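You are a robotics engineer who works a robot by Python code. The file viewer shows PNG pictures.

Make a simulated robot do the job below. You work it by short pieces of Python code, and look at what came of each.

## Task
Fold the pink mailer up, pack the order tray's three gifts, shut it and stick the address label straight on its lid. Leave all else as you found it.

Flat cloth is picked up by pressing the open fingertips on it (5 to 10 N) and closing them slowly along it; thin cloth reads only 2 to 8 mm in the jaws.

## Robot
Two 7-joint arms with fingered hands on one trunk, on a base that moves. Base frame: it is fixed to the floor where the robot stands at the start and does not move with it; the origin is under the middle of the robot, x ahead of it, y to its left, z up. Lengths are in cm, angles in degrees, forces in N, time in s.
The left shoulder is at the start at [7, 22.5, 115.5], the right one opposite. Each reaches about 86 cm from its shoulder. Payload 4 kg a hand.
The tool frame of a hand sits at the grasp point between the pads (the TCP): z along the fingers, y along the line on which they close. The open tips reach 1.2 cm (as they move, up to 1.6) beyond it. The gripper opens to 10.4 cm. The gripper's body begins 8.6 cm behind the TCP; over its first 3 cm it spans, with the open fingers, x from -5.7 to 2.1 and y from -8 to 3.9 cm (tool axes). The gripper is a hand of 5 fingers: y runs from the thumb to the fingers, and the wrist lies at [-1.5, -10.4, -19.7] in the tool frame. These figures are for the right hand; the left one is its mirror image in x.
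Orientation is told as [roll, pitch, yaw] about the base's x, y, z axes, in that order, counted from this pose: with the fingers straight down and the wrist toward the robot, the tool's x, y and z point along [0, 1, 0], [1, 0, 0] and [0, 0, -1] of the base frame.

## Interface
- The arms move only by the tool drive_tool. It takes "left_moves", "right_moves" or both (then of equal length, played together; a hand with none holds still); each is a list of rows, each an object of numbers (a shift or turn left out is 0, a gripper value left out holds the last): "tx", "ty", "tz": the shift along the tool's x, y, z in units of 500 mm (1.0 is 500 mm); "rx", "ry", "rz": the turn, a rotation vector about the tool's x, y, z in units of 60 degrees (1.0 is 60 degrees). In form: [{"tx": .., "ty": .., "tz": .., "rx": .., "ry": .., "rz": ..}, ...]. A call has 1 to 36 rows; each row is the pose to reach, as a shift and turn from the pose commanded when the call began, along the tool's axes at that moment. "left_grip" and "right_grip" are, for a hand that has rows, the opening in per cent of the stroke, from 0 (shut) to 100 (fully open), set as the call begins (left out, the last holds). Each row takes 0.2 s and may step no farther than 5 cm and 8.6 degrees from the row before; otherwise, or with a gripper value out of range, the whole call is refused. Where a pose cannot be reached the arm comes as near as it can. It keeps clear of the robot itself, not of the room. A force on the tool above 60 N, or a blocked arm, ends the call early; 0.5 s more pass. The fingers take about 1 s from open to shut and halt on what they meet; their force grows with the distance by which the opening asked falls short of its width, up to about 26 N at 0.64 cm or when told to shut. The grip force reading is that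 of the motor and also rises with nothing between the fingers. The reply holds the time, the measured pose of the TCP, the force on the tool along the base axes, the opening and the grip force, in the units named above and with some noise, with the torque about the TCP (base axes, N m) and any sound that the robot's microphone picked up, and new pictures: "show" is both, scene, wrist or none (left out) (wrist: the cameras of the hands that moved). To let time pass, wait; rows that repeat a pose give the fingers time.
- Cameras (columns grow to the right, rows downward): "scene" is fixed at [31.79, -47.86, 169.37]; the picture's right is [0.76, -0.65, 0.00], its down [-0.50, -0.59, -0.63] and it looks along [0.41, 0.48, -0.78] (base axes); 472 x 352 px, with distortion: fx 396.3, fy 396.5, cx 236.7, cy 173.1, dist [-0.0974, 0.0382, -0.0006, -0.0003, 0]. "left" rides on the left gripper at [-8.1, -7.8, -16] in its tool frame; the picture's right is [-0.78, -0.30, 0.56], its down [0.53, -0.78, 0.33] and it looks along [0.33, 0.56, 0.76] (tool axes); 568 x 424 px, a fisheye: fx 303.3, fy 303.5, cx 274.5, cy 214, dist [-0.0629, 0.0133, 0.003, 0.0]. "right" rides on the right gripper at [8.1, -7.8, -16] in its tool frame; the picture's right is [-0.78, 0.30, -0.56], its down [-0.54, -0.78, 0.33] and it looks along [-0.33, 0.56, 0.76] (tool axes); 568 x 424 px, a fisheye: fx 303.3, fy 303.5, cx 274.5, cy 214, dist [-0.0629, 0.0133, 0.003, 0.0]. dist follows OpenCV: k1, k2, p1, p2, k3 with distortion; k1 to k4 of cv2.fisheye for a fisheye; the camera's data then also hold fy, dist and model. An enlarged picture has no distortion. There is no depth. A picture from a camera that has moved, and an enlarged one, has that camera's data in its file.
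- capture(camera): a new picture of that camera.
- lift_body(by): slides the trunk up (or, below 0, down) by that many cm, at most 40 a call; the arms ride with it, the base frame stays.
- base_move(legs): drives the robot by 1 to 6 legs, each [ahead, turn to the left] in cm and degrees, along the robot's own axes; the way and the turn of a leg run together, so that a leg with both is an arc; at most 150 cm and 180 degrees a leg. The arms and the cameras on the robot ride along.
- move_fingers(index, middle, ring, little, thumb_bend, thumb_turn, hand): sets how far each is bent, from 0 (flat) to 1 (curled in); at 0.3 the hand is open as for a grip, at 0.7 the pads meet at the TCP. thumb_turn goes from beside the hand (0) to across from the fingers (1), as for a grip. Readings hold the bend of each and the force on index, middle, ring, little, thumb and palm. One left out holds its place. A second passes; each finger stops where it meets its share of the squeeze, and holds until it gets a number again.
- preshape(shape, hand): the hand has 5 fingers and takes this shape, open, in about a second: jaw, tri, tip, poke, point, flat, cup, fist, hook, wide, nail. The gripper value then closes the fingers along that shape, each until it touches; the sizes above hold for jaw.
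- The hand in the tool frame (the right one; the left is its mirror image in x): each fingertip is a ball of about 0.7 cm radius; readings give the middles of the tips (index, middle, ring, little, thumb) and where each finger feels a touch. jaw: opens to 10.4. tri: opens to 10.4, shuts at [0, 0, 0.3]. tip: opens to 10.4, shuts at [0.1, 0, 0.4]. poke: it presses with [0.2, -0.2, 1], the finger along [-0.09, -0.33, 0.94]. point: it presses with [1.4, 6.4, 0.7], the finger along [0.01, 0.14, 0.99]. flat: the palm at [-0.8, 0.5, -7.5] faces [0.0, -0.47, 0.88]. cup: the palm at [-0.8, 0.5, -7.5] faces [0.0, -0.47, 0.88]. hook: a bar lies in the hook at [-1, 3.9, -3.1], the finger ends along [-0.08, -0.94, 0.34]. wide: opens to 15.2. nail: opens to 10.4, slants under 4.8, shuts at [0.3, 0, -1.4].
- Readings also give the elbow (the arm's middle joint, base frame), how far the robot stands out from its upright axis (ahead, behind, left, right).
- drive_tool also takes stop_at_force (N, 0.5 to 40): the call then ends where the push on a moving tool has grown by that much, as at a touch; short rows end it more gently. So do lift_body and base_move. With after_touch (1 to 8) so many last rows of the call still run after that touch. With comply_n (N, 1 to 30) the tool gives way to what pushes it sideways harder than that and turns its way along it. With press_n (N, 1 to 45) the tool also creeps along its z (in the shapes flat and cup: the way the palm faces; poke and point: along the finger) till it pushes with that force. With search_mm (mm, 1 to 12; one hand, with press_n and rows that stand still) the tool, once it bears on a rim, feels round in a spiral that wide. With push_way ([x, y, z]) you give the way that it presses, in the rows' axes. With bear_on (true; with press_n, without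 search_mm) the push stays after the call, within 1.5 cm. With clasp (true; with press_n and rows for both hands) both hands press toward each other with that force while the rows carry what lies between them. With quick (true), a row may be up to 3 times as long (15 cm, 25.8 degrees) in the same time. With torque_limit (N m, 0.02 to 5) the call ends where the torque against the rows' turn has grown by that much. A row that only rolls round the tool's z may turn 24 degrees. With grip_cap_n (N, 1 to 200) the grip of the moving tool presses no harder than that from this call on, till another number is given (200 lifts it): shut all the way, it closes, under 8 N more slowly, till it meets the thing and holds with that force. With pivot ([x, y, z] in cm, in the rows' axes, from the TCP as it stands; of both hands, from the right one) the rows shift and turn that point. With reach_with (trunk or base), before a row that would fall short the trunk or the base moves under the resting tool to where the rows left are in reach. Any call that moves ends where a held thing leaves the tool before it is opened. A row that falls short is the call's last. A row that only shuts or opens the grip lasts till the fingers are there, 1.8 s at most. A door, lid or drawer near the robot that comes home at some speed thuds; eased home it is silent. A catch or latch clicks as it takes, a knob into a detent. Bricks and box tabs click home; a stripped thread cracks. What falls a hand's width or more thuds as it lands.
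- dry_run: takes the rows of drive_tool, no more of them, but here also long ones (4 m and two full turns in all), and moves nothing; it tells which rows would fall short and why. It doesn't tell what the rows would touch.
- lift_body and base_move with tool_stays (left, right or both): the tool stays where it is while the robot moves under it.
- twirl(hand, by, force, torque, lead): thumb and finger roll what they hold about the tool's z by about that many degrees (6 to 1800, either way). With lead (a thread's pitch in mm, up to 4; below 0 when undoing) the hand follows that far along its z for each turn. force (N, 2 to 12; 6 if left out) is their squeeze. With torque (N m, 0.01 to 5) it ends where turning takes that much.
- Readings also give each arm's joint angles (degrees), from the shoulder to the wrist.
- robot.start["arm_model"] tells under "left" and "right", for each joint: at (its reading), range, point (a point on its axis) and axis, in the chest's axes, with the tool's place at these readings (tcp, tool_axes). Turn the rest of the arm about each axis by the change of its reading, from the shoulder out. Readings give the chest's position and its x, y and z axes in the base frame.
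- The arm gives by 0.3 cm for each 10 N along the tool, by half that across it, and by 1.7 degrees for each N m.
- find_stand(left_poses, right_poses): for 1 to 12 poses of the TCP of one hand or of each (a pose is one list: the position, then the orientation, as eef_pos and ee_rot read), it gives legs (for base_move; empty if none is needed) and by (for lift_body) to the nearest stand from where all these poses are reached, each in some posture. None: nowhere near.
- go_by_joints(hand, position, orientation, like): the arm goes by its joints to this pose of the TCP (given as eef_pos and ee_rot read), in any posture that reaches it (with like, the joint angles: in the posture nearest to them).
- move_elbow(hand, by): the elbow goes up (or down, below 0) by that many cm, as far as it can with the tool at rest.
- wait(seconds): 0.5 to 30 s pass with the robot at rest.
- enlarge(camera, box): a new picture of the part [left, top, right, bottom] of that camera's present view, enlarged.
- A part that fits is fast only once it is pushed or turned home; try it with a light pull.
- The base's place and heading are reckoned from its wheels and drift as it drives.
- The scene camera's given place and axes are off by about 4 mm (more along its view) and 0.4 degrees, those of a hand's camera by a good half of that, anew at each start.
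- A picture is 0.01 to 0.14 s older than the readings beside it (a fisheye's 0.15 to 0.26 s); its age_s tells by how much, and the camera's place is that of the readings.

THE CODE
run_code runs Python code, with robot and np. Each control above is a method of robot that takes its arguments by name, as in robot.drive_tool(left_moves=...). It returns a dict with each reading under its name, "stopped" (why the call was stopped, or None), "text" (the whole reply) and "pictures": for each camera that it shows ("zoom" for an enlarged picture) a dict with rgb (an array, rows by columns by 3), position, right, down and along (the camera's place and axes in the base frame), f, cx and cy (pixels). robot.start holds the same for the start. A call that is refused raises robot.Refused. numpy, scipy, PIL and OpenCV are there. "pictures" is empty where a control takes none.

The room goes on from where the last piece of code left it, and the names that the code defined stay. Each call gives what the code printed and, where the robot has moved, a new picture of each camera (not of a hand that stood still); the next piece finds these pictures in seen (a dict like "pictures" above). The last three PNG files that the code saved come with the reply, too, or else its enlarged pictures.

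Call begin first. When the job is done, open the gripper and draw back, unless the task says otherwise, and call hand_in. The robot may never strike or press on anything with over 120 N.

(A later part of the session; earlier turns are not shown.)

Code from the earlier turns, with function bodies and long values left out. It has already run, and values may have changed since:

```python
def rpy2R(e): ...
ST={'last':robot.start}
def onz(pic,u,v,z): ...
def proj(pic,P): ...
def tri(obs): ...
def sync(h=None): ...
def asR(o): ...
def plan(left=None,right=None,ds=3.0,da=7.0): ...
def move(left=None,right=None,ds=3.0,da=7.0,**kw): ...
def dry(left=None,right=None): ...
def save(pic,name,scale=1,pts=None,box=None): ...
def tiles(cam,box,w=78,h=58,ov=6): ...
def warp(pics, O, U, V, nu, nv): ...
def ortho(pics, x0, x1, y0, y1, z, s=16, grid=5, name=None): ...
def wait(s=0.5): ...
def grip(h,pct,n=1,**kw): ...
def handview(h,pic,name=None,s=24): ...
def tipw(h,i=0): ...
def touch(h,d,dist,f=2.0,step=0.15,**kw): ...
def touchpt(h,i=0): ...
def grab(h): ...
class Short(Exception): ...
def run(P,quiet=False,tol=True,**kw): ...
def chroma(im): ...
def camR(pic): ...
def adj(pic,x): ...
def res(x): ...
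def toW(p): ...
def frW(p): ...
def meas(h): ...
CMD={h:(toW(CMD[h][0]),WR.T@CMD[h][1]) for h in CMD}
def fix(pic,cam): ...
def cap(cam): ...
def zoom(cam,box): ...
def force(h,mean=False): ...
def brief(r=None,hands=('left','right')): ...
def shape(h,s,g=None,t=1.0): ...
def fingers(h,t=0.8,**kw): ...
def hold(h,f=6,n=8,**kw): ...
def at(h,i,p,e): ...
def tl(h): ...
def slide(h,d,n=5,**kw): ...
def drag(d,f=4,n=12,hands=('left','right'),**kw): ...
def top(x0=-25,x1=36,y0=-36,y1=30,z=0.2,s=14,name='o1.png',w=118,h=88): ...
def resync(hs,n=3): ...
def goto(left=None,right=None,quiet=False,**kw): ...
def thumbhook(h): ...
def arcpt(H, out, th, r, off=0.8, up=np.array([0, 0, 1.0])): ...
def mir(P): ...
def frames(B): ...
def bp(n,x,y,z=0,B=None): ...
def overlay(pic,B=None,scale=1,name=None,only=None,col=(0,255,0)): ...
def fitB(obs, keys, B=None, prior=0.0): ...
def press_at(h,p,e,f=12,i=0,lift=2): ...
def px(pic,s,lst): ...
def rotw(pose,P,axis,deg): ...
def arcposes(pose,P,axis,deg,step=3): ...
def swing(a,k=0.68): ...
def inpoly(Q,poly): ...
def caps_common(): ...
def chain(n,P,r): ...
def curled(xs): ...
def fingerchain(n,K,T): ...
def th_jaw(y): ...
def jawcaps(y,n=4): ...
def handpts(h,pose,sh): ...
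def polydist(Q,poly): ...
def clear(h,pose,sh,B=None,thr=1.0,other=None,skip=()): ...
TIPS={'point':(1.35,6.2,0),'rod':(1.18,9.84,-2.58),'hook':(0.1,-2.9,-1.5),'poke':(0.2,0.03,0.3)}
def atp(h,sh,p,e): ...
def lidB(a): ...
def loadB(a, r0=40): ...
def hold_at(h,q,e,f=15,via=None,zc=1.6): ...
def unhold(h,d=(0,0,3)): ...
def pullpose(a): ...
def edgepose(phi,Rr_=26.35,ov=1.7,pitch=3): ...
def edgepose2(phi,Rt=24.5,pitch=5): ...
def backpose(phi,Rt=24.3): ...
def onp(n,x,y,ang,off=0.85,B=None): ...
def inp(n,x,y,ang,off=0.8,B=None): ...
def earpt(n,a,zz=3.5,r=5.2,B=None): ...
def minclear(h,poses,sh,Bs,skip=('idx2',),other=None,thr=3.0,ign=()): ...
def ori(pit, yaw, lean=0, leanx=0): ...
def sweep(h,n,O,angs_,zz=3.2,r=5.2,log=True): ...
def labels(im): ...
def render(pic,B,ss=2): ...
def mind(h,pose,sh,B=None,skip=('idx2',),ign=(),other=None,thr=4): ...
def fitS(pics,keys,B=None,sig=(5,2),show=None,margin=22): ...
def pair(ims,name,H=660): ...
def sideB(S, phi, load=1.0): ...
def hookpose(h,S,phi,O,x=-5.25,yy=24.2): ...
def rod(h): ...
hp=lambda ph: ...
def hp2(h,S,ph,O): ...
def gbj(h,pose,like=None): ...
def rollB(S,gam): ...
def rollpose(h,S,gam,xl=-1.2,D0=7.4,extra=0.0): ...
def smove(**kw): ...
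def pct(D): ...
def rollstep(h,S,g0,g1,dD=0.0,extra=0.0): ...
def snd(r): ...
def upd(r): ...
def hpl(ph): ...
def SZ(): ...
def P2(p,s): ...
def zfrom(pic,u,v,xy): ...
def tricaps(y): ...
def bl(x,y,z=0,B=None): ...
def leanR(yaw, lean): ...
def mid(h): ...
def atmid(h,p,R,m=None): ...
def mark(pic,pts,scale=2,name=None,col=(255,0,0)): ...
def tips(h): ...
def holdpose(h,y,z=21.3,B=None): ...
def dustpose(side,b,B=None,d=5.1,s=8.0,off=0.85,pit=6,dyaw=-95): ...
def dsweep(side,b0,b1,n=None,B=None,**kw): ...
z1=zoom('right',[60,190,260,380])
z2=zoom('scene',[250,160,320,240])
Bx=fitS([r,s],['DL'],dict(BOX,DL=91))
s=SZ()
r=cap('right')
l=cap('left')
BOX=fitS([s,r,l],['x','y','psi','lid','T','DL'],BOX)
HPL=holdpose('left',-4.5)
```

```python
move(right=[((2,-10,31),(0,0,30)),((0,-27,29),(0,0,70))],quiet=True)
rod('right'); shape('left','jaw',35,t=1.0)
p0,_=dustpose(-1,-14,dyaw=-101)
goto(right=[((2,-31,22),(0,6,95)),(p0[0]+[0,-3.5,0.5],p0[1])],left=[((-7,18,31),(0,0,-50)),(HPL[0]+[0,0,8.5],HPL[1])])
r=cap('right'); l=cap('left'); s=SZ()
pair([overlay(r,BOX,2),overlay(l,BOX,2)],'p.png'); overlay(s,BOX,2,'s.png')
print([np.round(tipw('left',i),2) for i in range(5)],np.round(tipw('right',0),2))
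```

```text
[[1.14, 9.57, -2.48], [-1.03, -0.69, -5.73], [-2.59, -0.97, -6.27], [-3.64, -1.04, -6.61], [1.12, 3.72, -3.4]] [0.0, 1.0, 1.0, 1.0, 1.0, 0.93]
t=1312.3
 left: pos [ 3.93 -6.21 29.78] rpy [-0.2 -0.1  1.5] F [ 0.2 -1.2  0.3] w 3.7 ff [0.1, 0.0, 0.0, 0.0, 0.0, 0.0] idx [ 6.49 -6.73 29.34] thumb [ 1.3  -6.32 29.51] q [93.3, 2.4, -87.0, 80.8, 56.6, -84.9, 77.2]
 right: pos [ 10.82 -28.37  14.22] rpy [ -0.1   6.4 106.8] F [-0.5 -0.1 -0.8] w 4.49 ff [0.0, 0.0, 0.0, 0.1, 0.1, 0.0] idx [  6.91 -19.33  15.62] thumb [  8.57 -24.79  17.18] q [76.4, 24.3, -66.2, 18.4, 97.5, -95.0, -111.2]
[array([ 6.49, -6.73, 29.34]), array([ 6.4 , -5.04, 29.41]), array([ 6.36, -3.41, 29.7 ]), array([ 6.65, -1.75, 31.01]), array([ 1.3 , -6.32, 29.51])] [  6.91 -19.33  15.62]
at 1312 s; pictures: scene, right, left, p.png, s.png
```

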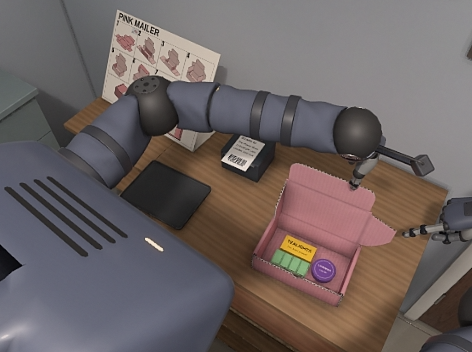

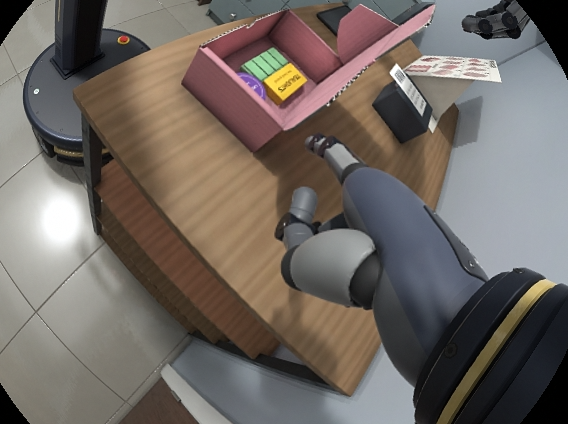

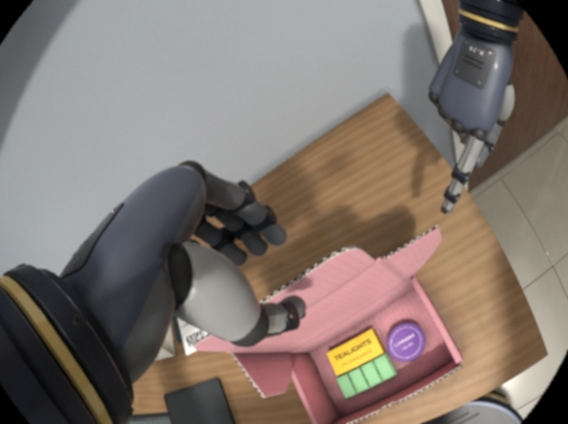

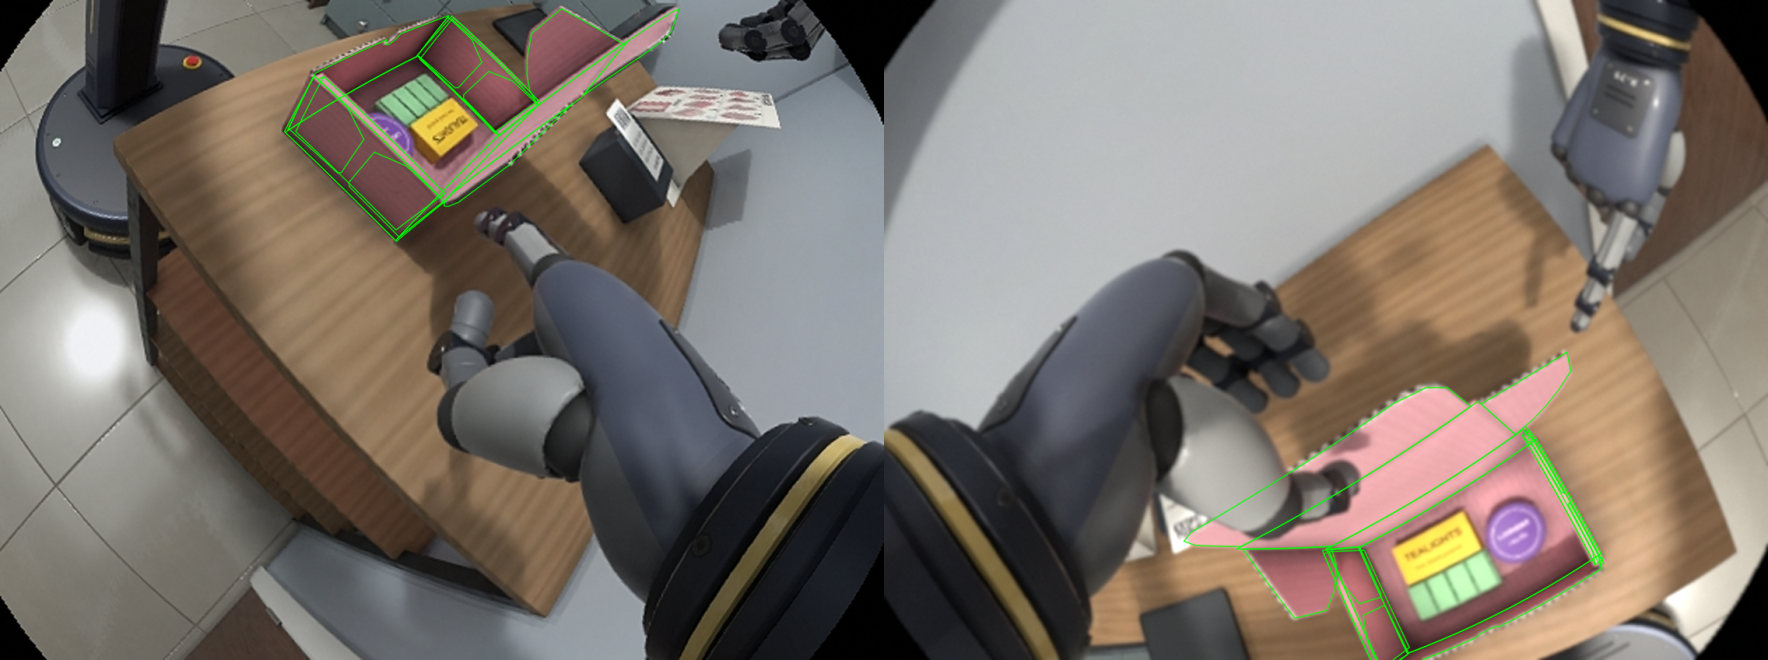

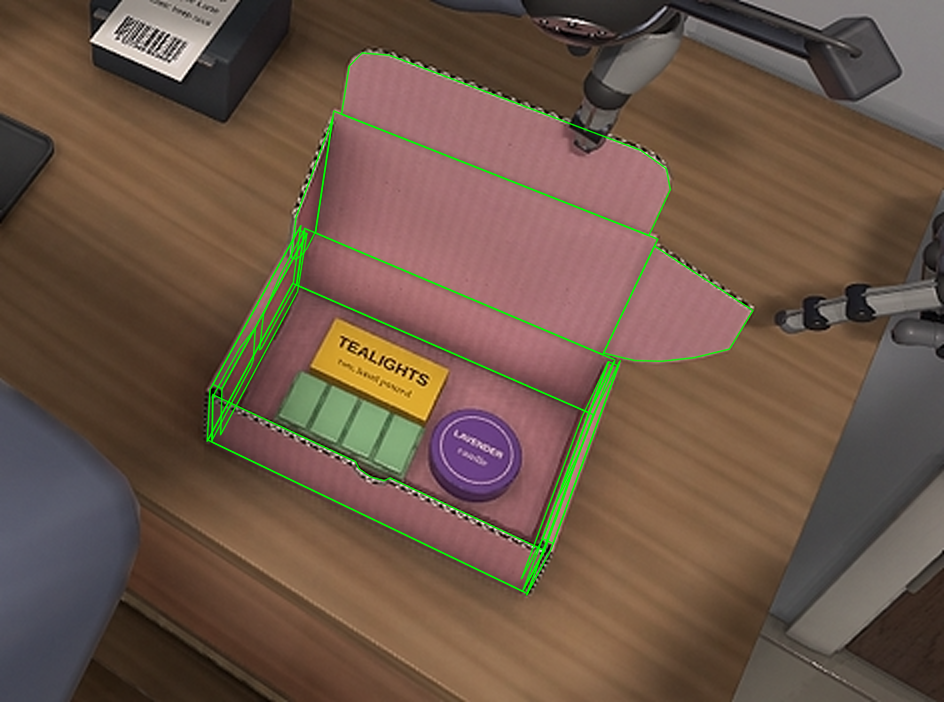

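```python
h='left'
rr=move(left=[HPL],ds=0.7,stop_at_force=3,quiet=True); print(rr['stopped'])
assert not rr['stopped']
resync(['left'],2); move(left=[HPL],quiet=True)
grip(h,0,n=6,grip_cap_n=24); wait(0.5); print(tl(h))
hold('left',8,n=8,quiet=True); print(tl('left'))
TIPS['rod']=(1.14,9.6,-2.48)
move(right=[dustpose(-1,-12,dyaw=-101)[0]],ds=1,quiet=True); resync(['right'],2); move(right=[dustpose(-1,-10,dyaw=-101)[0]],quiet=True)
b=-10
for b1 in (15,40,70):
    r=dsweep(-1,b,b1); b=b1; wait(.5); print(b,r['stopped'],tl('right'),'|',np.round(force('left',True),1))
    if r['stopped']: break
r=cap('right'); l=cap('left'); s=SZ(); Bx=dict(BOX,DR=b)
pair([overlay(r,Bx,2),overlay(l,Bx,2)],'p.png'); overlay(s,Bx,2,'s.png')
```

```text
None
left: F [ 0.7  0.4 -0.1] ff [14.3, 3.7, 3.8, 0.0, 21.4, 0.0] touch [[4.06, -6.85, 20.71], [3.81, -5.22, 20.96], [3.72, -3.43, 21.24], None, [3.57, -6.14, 20.92]]
left: F [0.1 0.6 6.6] ff [15.0, 4.0, 4.3, 0.0, 23.2, 0.0] touch [[3.89, -6.79, 20.76], [3.71, -4.99, 20.89], [3.66, -3.39, 21.19], None, [3.52, -6.15, 20.95]]
15 None right: F [ 2.1 -0.3  0. ] ff [1.9, 0.0, 0.1, 0.0, 0.0, 0.0] touch [[3.55, -15.8, 14.97], None, None, None, None] | [-1.1  1.4  7.9]
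40 None right: F [ 2.  -1.1 -0.5] ff [2.4, 0.0, 0.0, 0.1, 0.0, 0.0] touch [[1.6, -14.88, 15.52], None, None, None, None] | [-0.9  1.2  8.3]
70 None right: F [ 0.2 -2.1 -0.5] ff [1.8, 0.1, 0.0, 0.1, 0.1, 0.0] touch [[0.28, -13.05, 15.1], None, None, None, None] | [0.3 1.  7.4]
at 1332 s; pictures: scene, right, left, p.png, s.png
```

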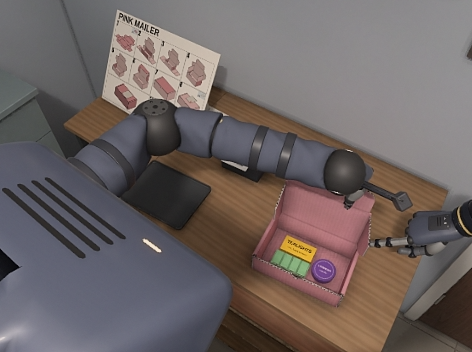

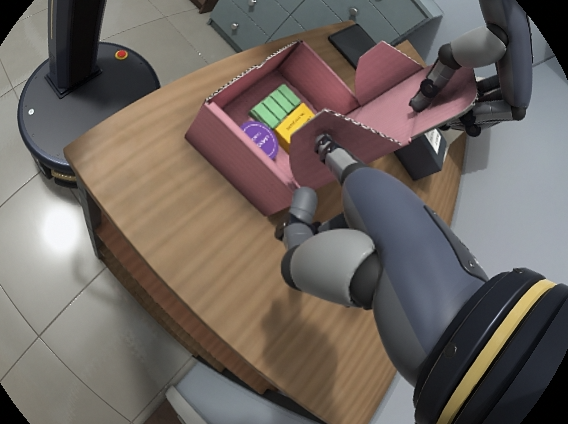

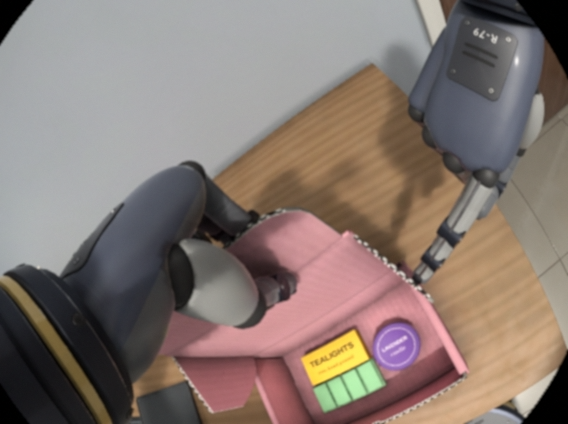

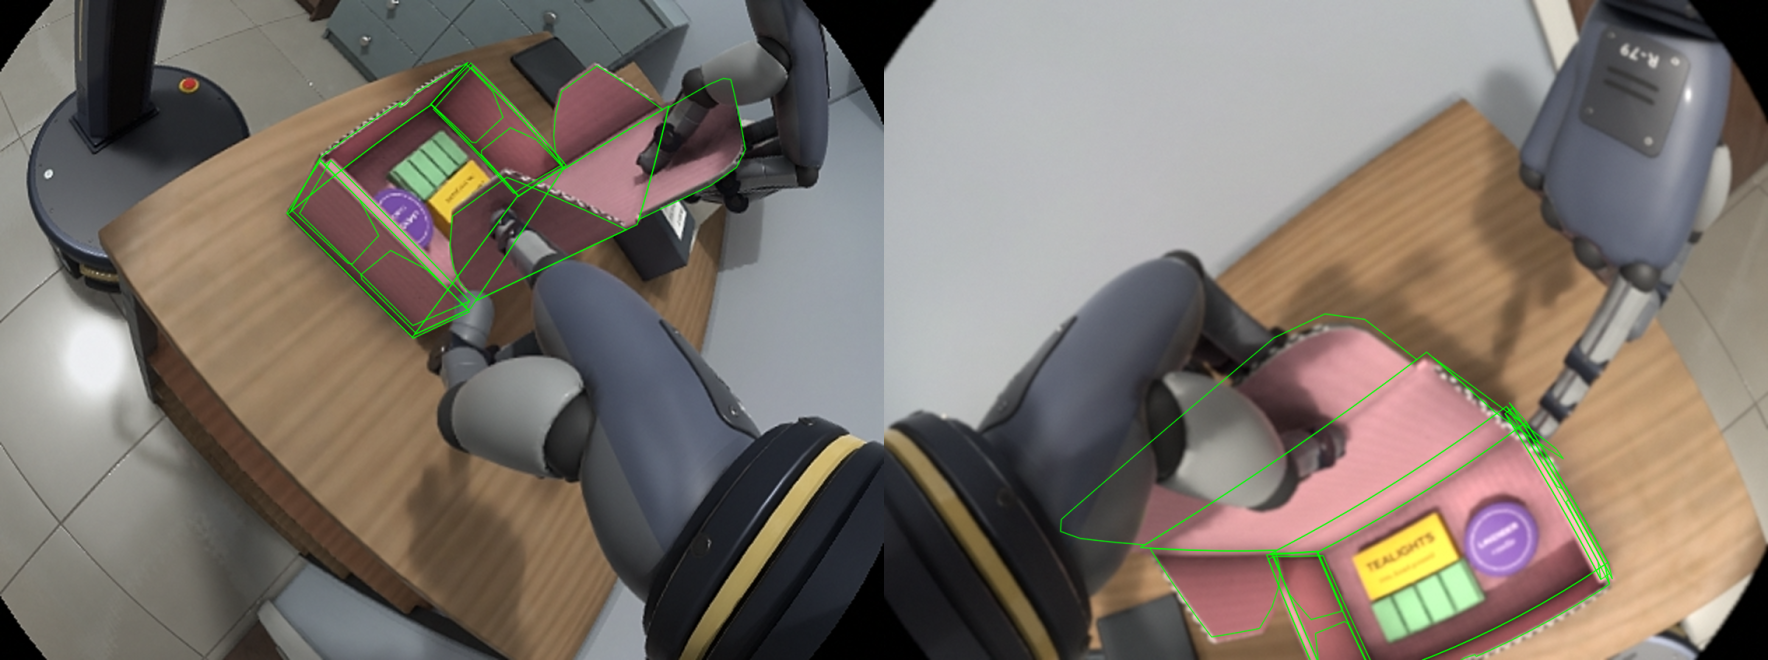

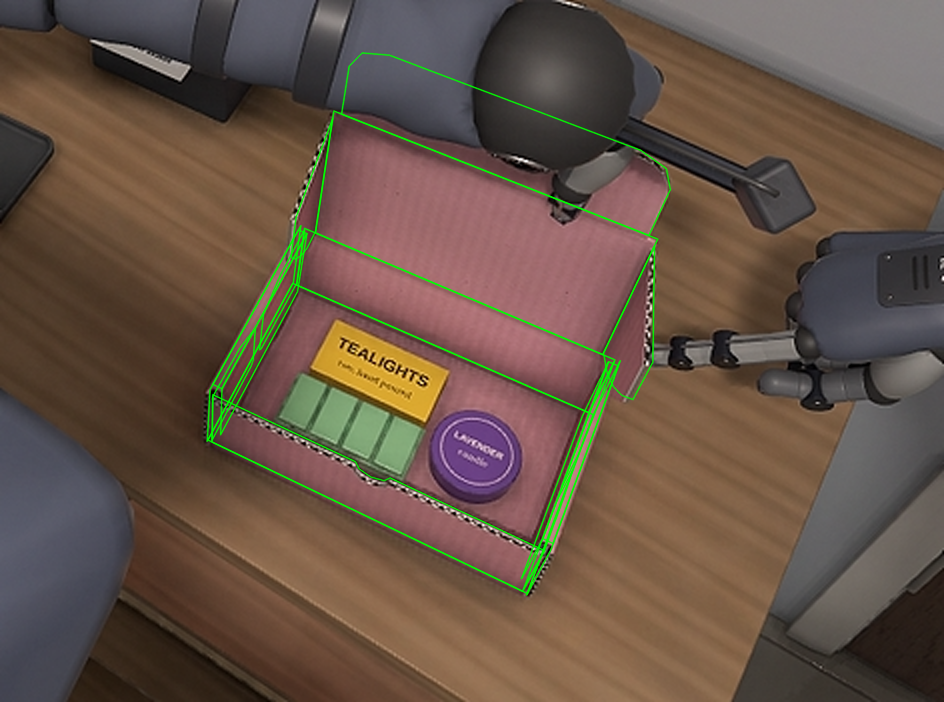

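```python
r=dsweep(-1,70,121); wait(.5); print(r['stopped'],tl('right'))
s0=SZ(); a=overlay(s0,dict(BOX,DR=121),2)
r=dsweep(-1,121,60,n=7); wait(1.0)
r=cap('right'); l=cap('left'); s=SZ()
Bx=fitS([r,s,l],['x','y','psi','DR','DL'],dict(BOX,DR=88))
pair([overlay(r,Bx,2),overlay(l,Bx,2)],'p.png'); pair([a,overlay(s,Bx,2)],'s.png')
```

```text
None right: F [-0.3 -1.5 -0.2] ff [1.1, 0.0, 0.0, 0.0, 0.0, 0.0] touch [[-1.58, -9.19, 14.88], None, None, None, None]
{'x': -3.7, 'y': -2.19, 'psi': 6.57, 'DR': 83.76, 'DL': 98.29} cost 26.1
at 1339 s; pictures: scene, right, p.png, s.png
```

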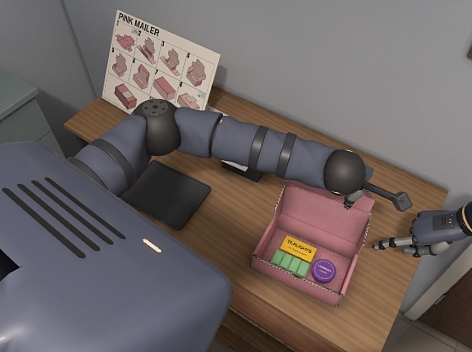

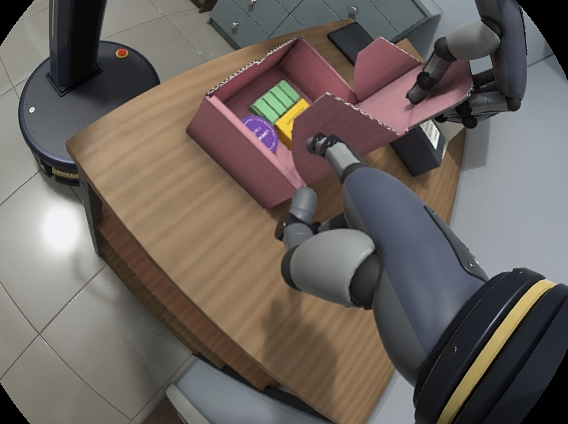

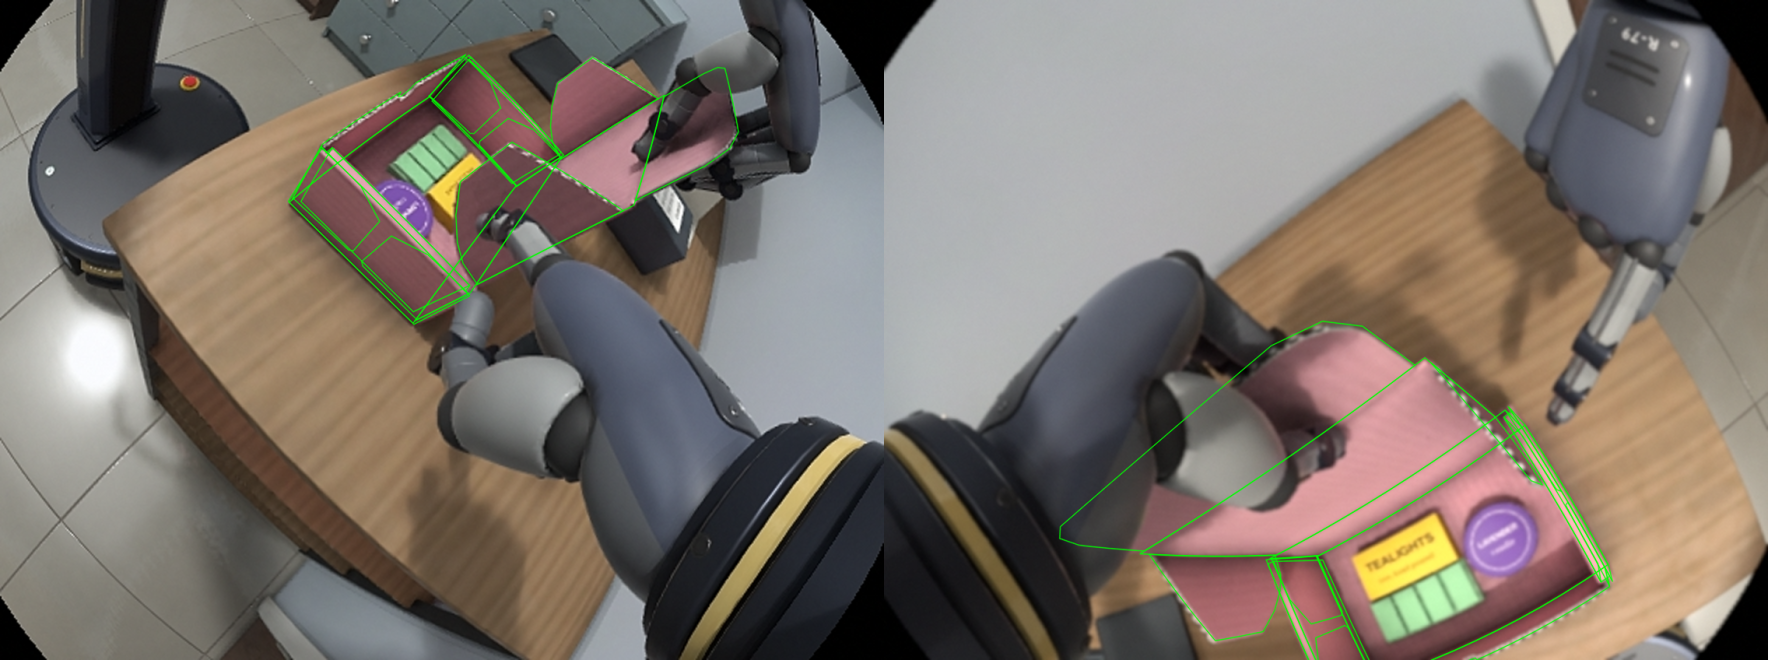

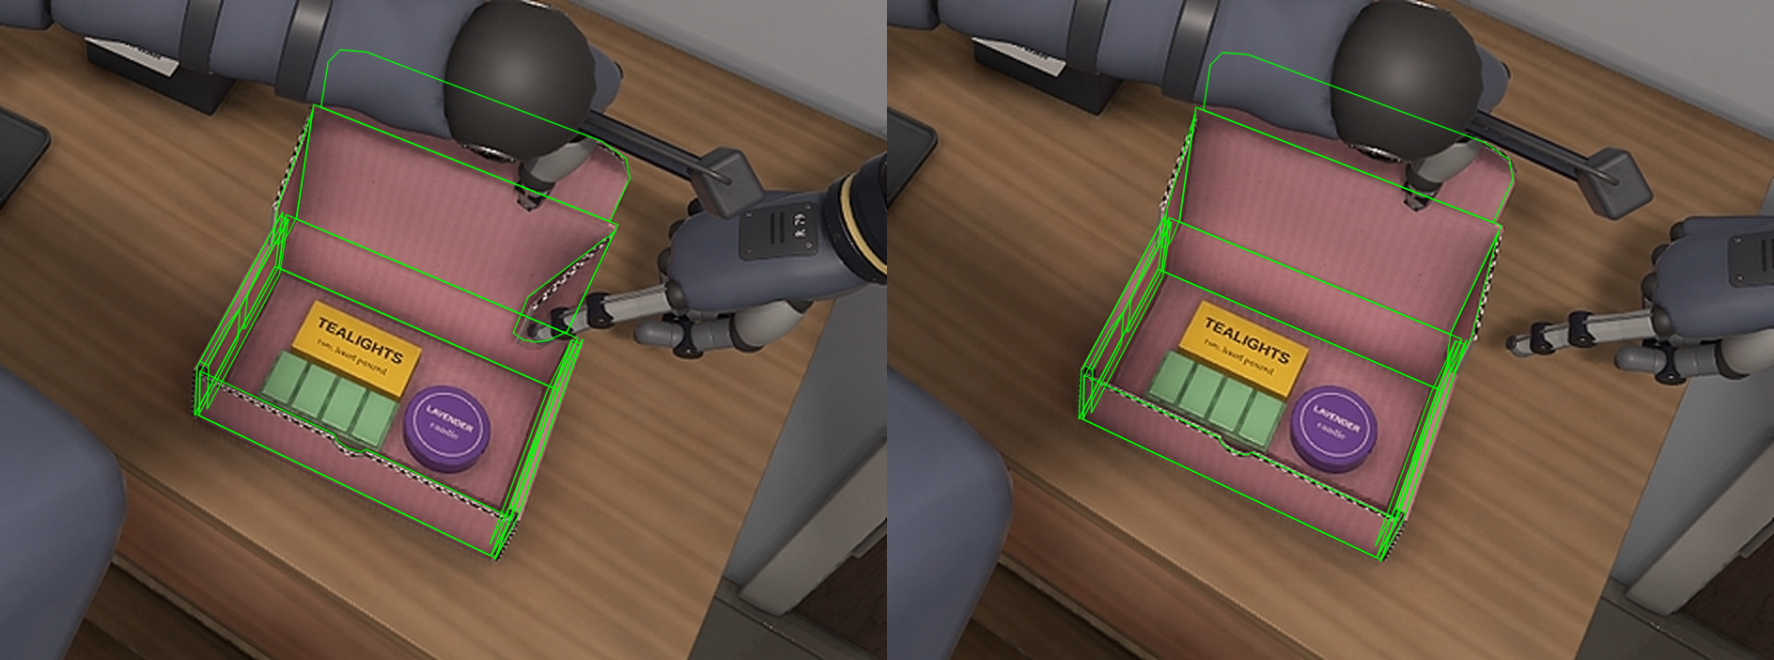

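```python
r=dsweep(-1,60,128); wait(.5); print(r['stopped'],tl('right'))
r=dsweep(-1,128,60,n=7); wait(1.0)
r=cap('right'); l=cap('left'); s=SZ()
Bx=fitS([r,s,l],['DR'],dict(Bx,DR=90))
pair([overlay(r,Bx,2),overlay(l,Bx,2)],'p.png'); z=zoom('scene',[330,200,400,280]); z2=zoom('left',[300,190,500,400]); pair([overlay(z,Bx,2),overlay(z2,Bx,2)],'s.png')
```

```text
None right: F [-0.9 -1.2  0.4] ff [1.6, 0.0, 0.0, 0.1, 0.1, 0.0] touch [[0.36, -8.75, 14.34], None, None, None, None]
{'DR': 91.96} cost 29.5
at 1347 s; pictures: scene, p.png, s.png
```

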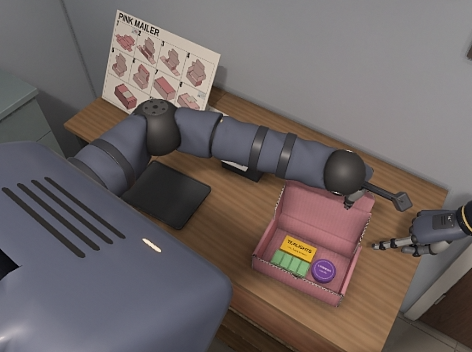

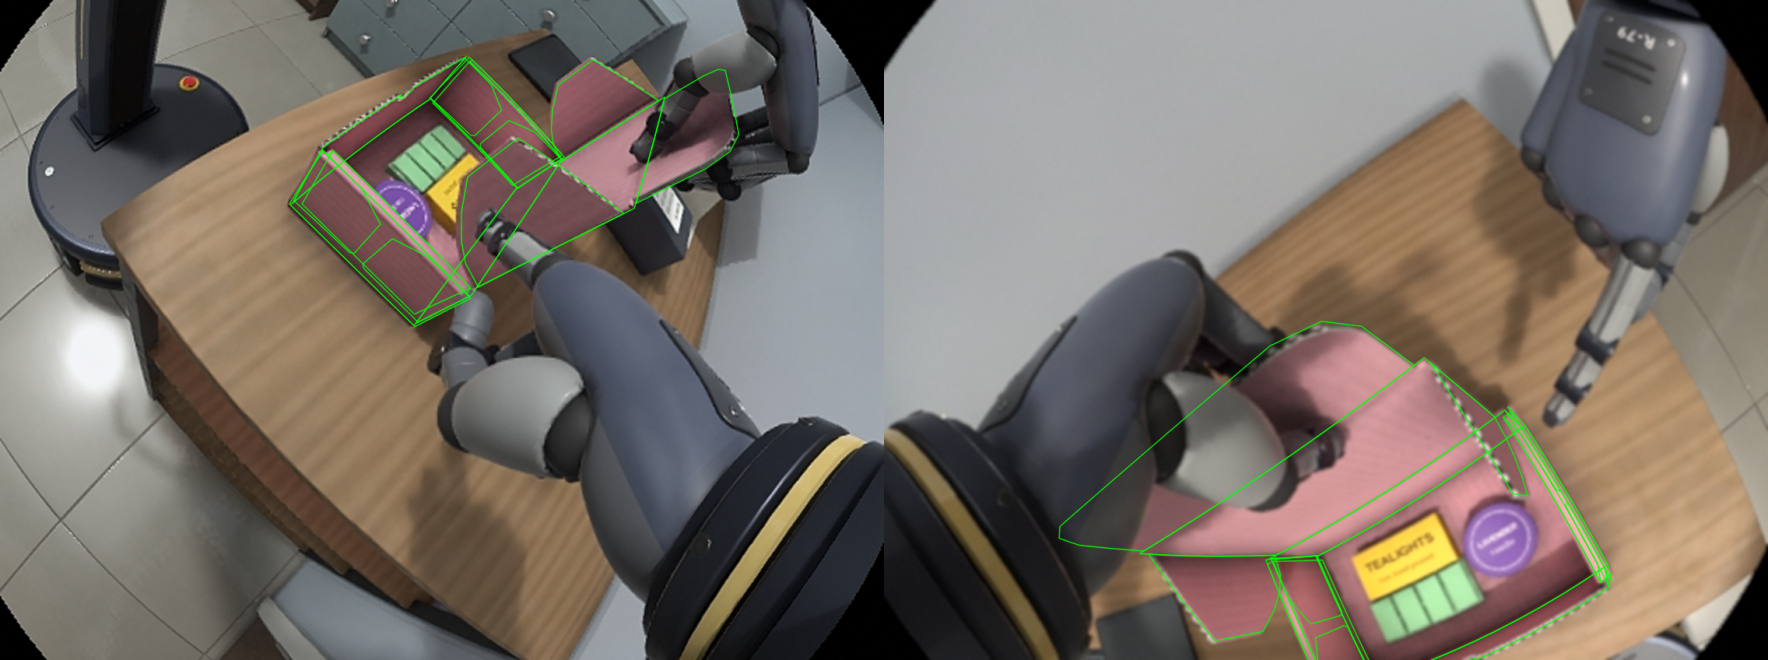

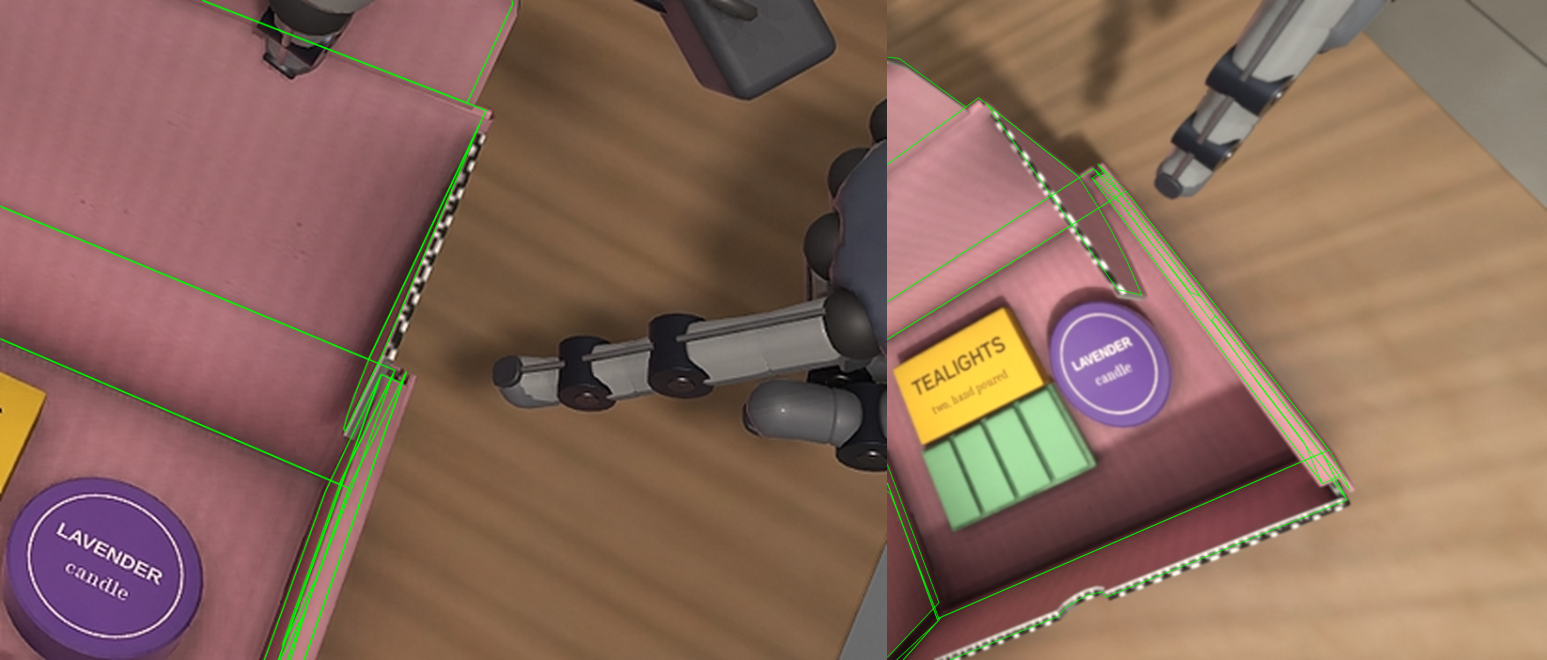

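```python
BOX['DR']=92
h='left'
sync(h); slide(h,[0,0,0.25],2); wait(.5); print(tl(h))
grip(h,38,n=4); wait(.5)
move(left=[(CMD[h][0]+[0,0,9],CMD[h][1])],right=[(CMD['right'][0]+[-3,-5,3],CMD['right'][1])],ds=1.2,quiet=True)
shape(h,'tri',30,t=1.2)
s=SZ(); r=cap('right'); l=cap('left')
BOX=fitS([s,r,l],['x','y','psi','lid','T','DL','DR'],BOX); overlay(s,BOX,2,'s.png'); pair([overlay(r,BOX,2),overlay(l,BOX,2)],'p.png')
def tuckpose(al,th,pit,l=5.4,y=0.0,B=None):
    B=dict(B or BOX,lid=al,T=th); R=rpy2R([0,pit,B['psi']])
    return (bp('T',26.8+l,y,0,B)-R@np.array([0,0,0.35]),R),B
TH=np.arange(0,101,4.0)
AL=np.interp(TH,[0,30,100],[0,11,12]); PI=np.interp(TH,[0,8,45,70,100],[0,-16,-64,-78,-84])
PB=[tuckpose(a,t,p) for a,t,p in zip(AL,TH,PI)]
print(minclear(h,[p for p,_ in PB],tricaps(0.85),[b for _,b in PB],skip=(),other=('right',CMD['right'],'rod')))
dry(left=[(PB[0][0][0]+[0,0,3.5],PB[0][0][1])]+[p for p,_ in PB])
```

```text
left: F [ 0.4 -0.5  4.4] ff [17.0, 4.2, 3.4, 0.0, 23.9, 0.0] touch [[3.91, -6.66, 20.66], [3.68, -5.0, 20.77], [3.55, -3.42, 21.1], None, [3.5, -6.11, 20.85]]
{'x': -3.54, 'y': -2.24, 'psi': 6.34, 'lid': 0.81, 'T': 0.08, 'DL': 95.25, 'DR': 93.18} cost 9.1
{'f0_2-T': -0.1, 'f1_2-T': -0.1, 'thumb2-T': -0.1, 'f0_1-T': 0.3}
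every row is in reach
left fingertips at the last pose, as now bent (base frame): [[71.3, -26.1, 99.8], [70.6, -24.5, 99.8], [64.3, -25.4, 97.5], [63.2, -24.6, 97.5], [70.4, -25.5, 95.2]]
at 1357 s; pictures: scene, right, left, s.png, p.png
```

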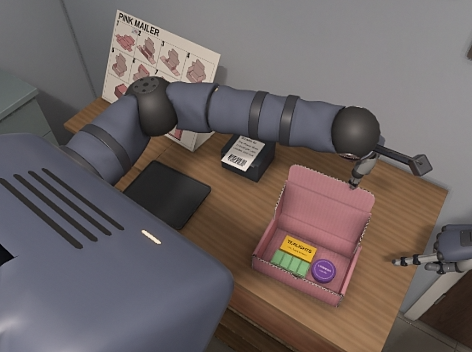

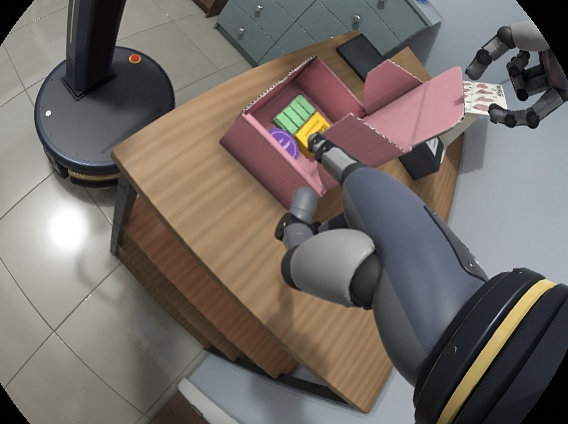

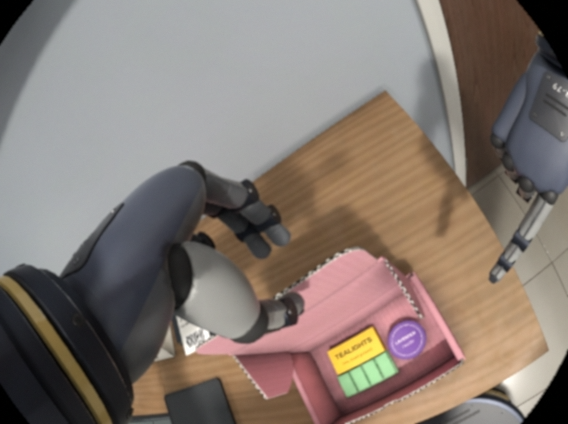

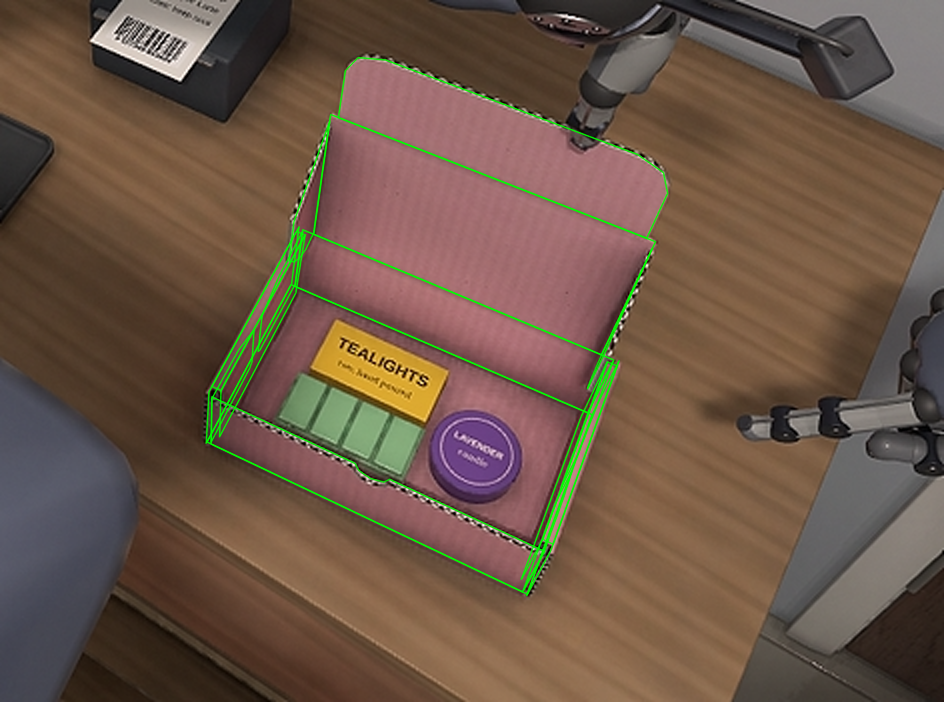

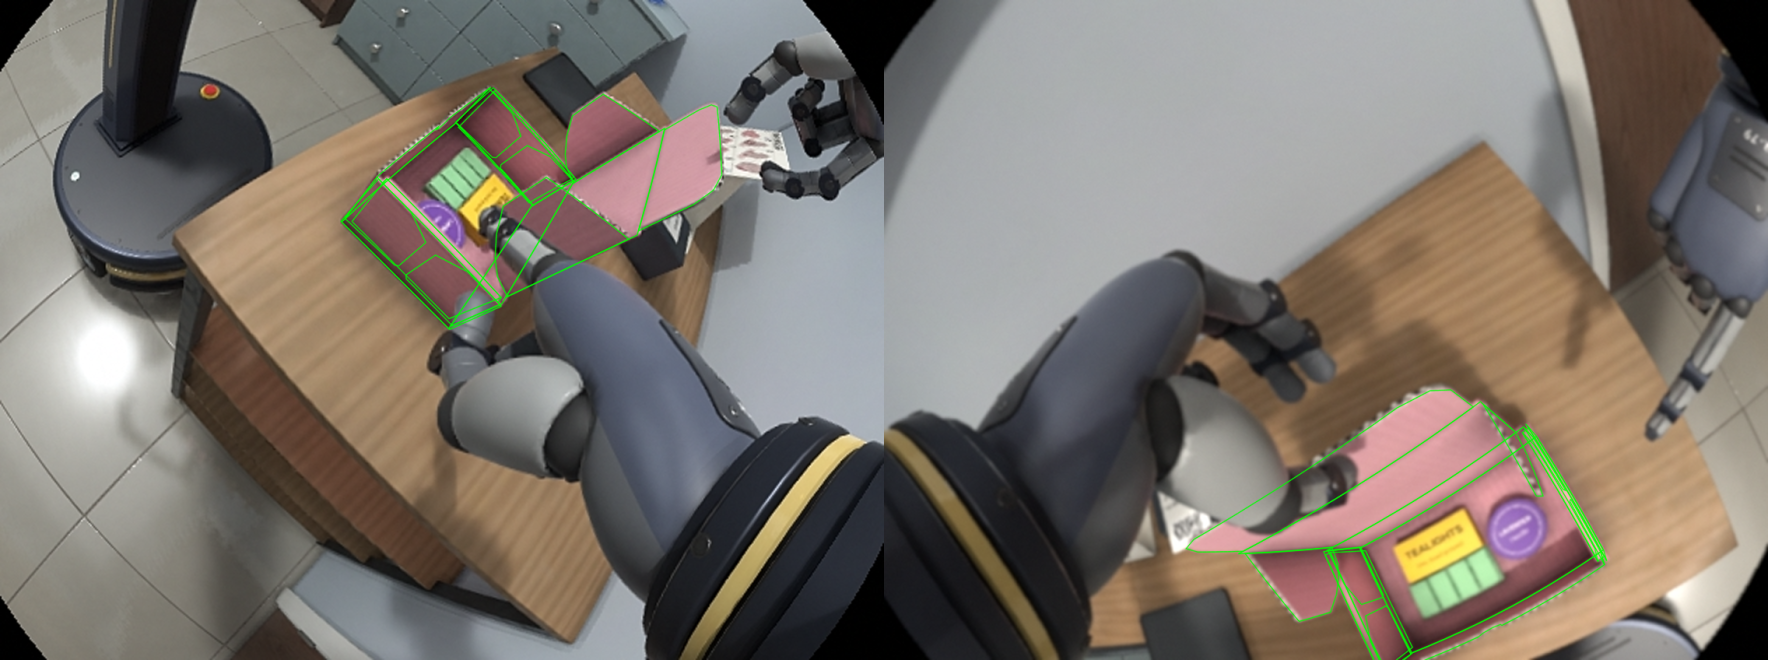

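```python
h='left'
AL=np.interp(TH,[0,30,100],[0.8,11,12])
PB=[tuckpose(a,t,p,l=5.1) for a,t,p in zip(AL,TH,PI)]
goto(left=[(PB[0][0][0]+[0,0,3.5],PB[0][0][1]),PB[0][0]],quiet=True)
grip(h,0,n=6,grip_cap_n=16); wait(0.5); print(tl(h))
for i0,i1 in ((1,6),(6,11)):
    r=run({h:[p for p,_ in PB[i0:i1]]},quiet=True,stop_at_force=14); wait(.5); print(TH[i1-1],r['stopped'],tl(h),ST['last']['left_joint angles'])
    if r['stopped']: break
Bx=PB[i1-1][1]
s=SZ(); r=cap('right'); l=cap('left')
overlay(s,Bx,2,'s.png'); pair([overlay(r,Bx,2),overlay(l,Bx,2)],'p.png')
```

```text
!left off by 0.71 cm 0.7 deg
left: F [ 0.4  0.  -0.2] ff [5.5, 9.5, 0.0, 0.0, 15.0, 0.0] touch [[3.12, -2.23, 25.21], [2.98, -0.57, 25.05], None, None, [2.78, -1.5, 25.25]]
20.0 None left: F [-0.2 -0.6  4. ] ff [7.5, 11.2, 0.0, 0.1, 17.7, 0.0] touch [[-0.62, -2.63, 24.97], [-0.82, -0.51, 24.77], None, None, [-0.98, -1.72, 24.59]] [84.2, 8.0, -104.2, 109.7, 14.1, -100.1, 108.0]
40.0 None left: F [-1.8  0.4  5.5] ff [9.1, 13.5, 0.0, 0.1, 21.0, 0.0] touch [[-3.16, -2.94, 24.14], [-3.31, -1.27, 23.85], None, None, [-3.17, -2.0, 23.54]] [71.9, 3.7, -114.8, 107.5, -23.1, -115.1, 107.8]
at 1369 s; pictures: scene, left, s.png, p.png
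```

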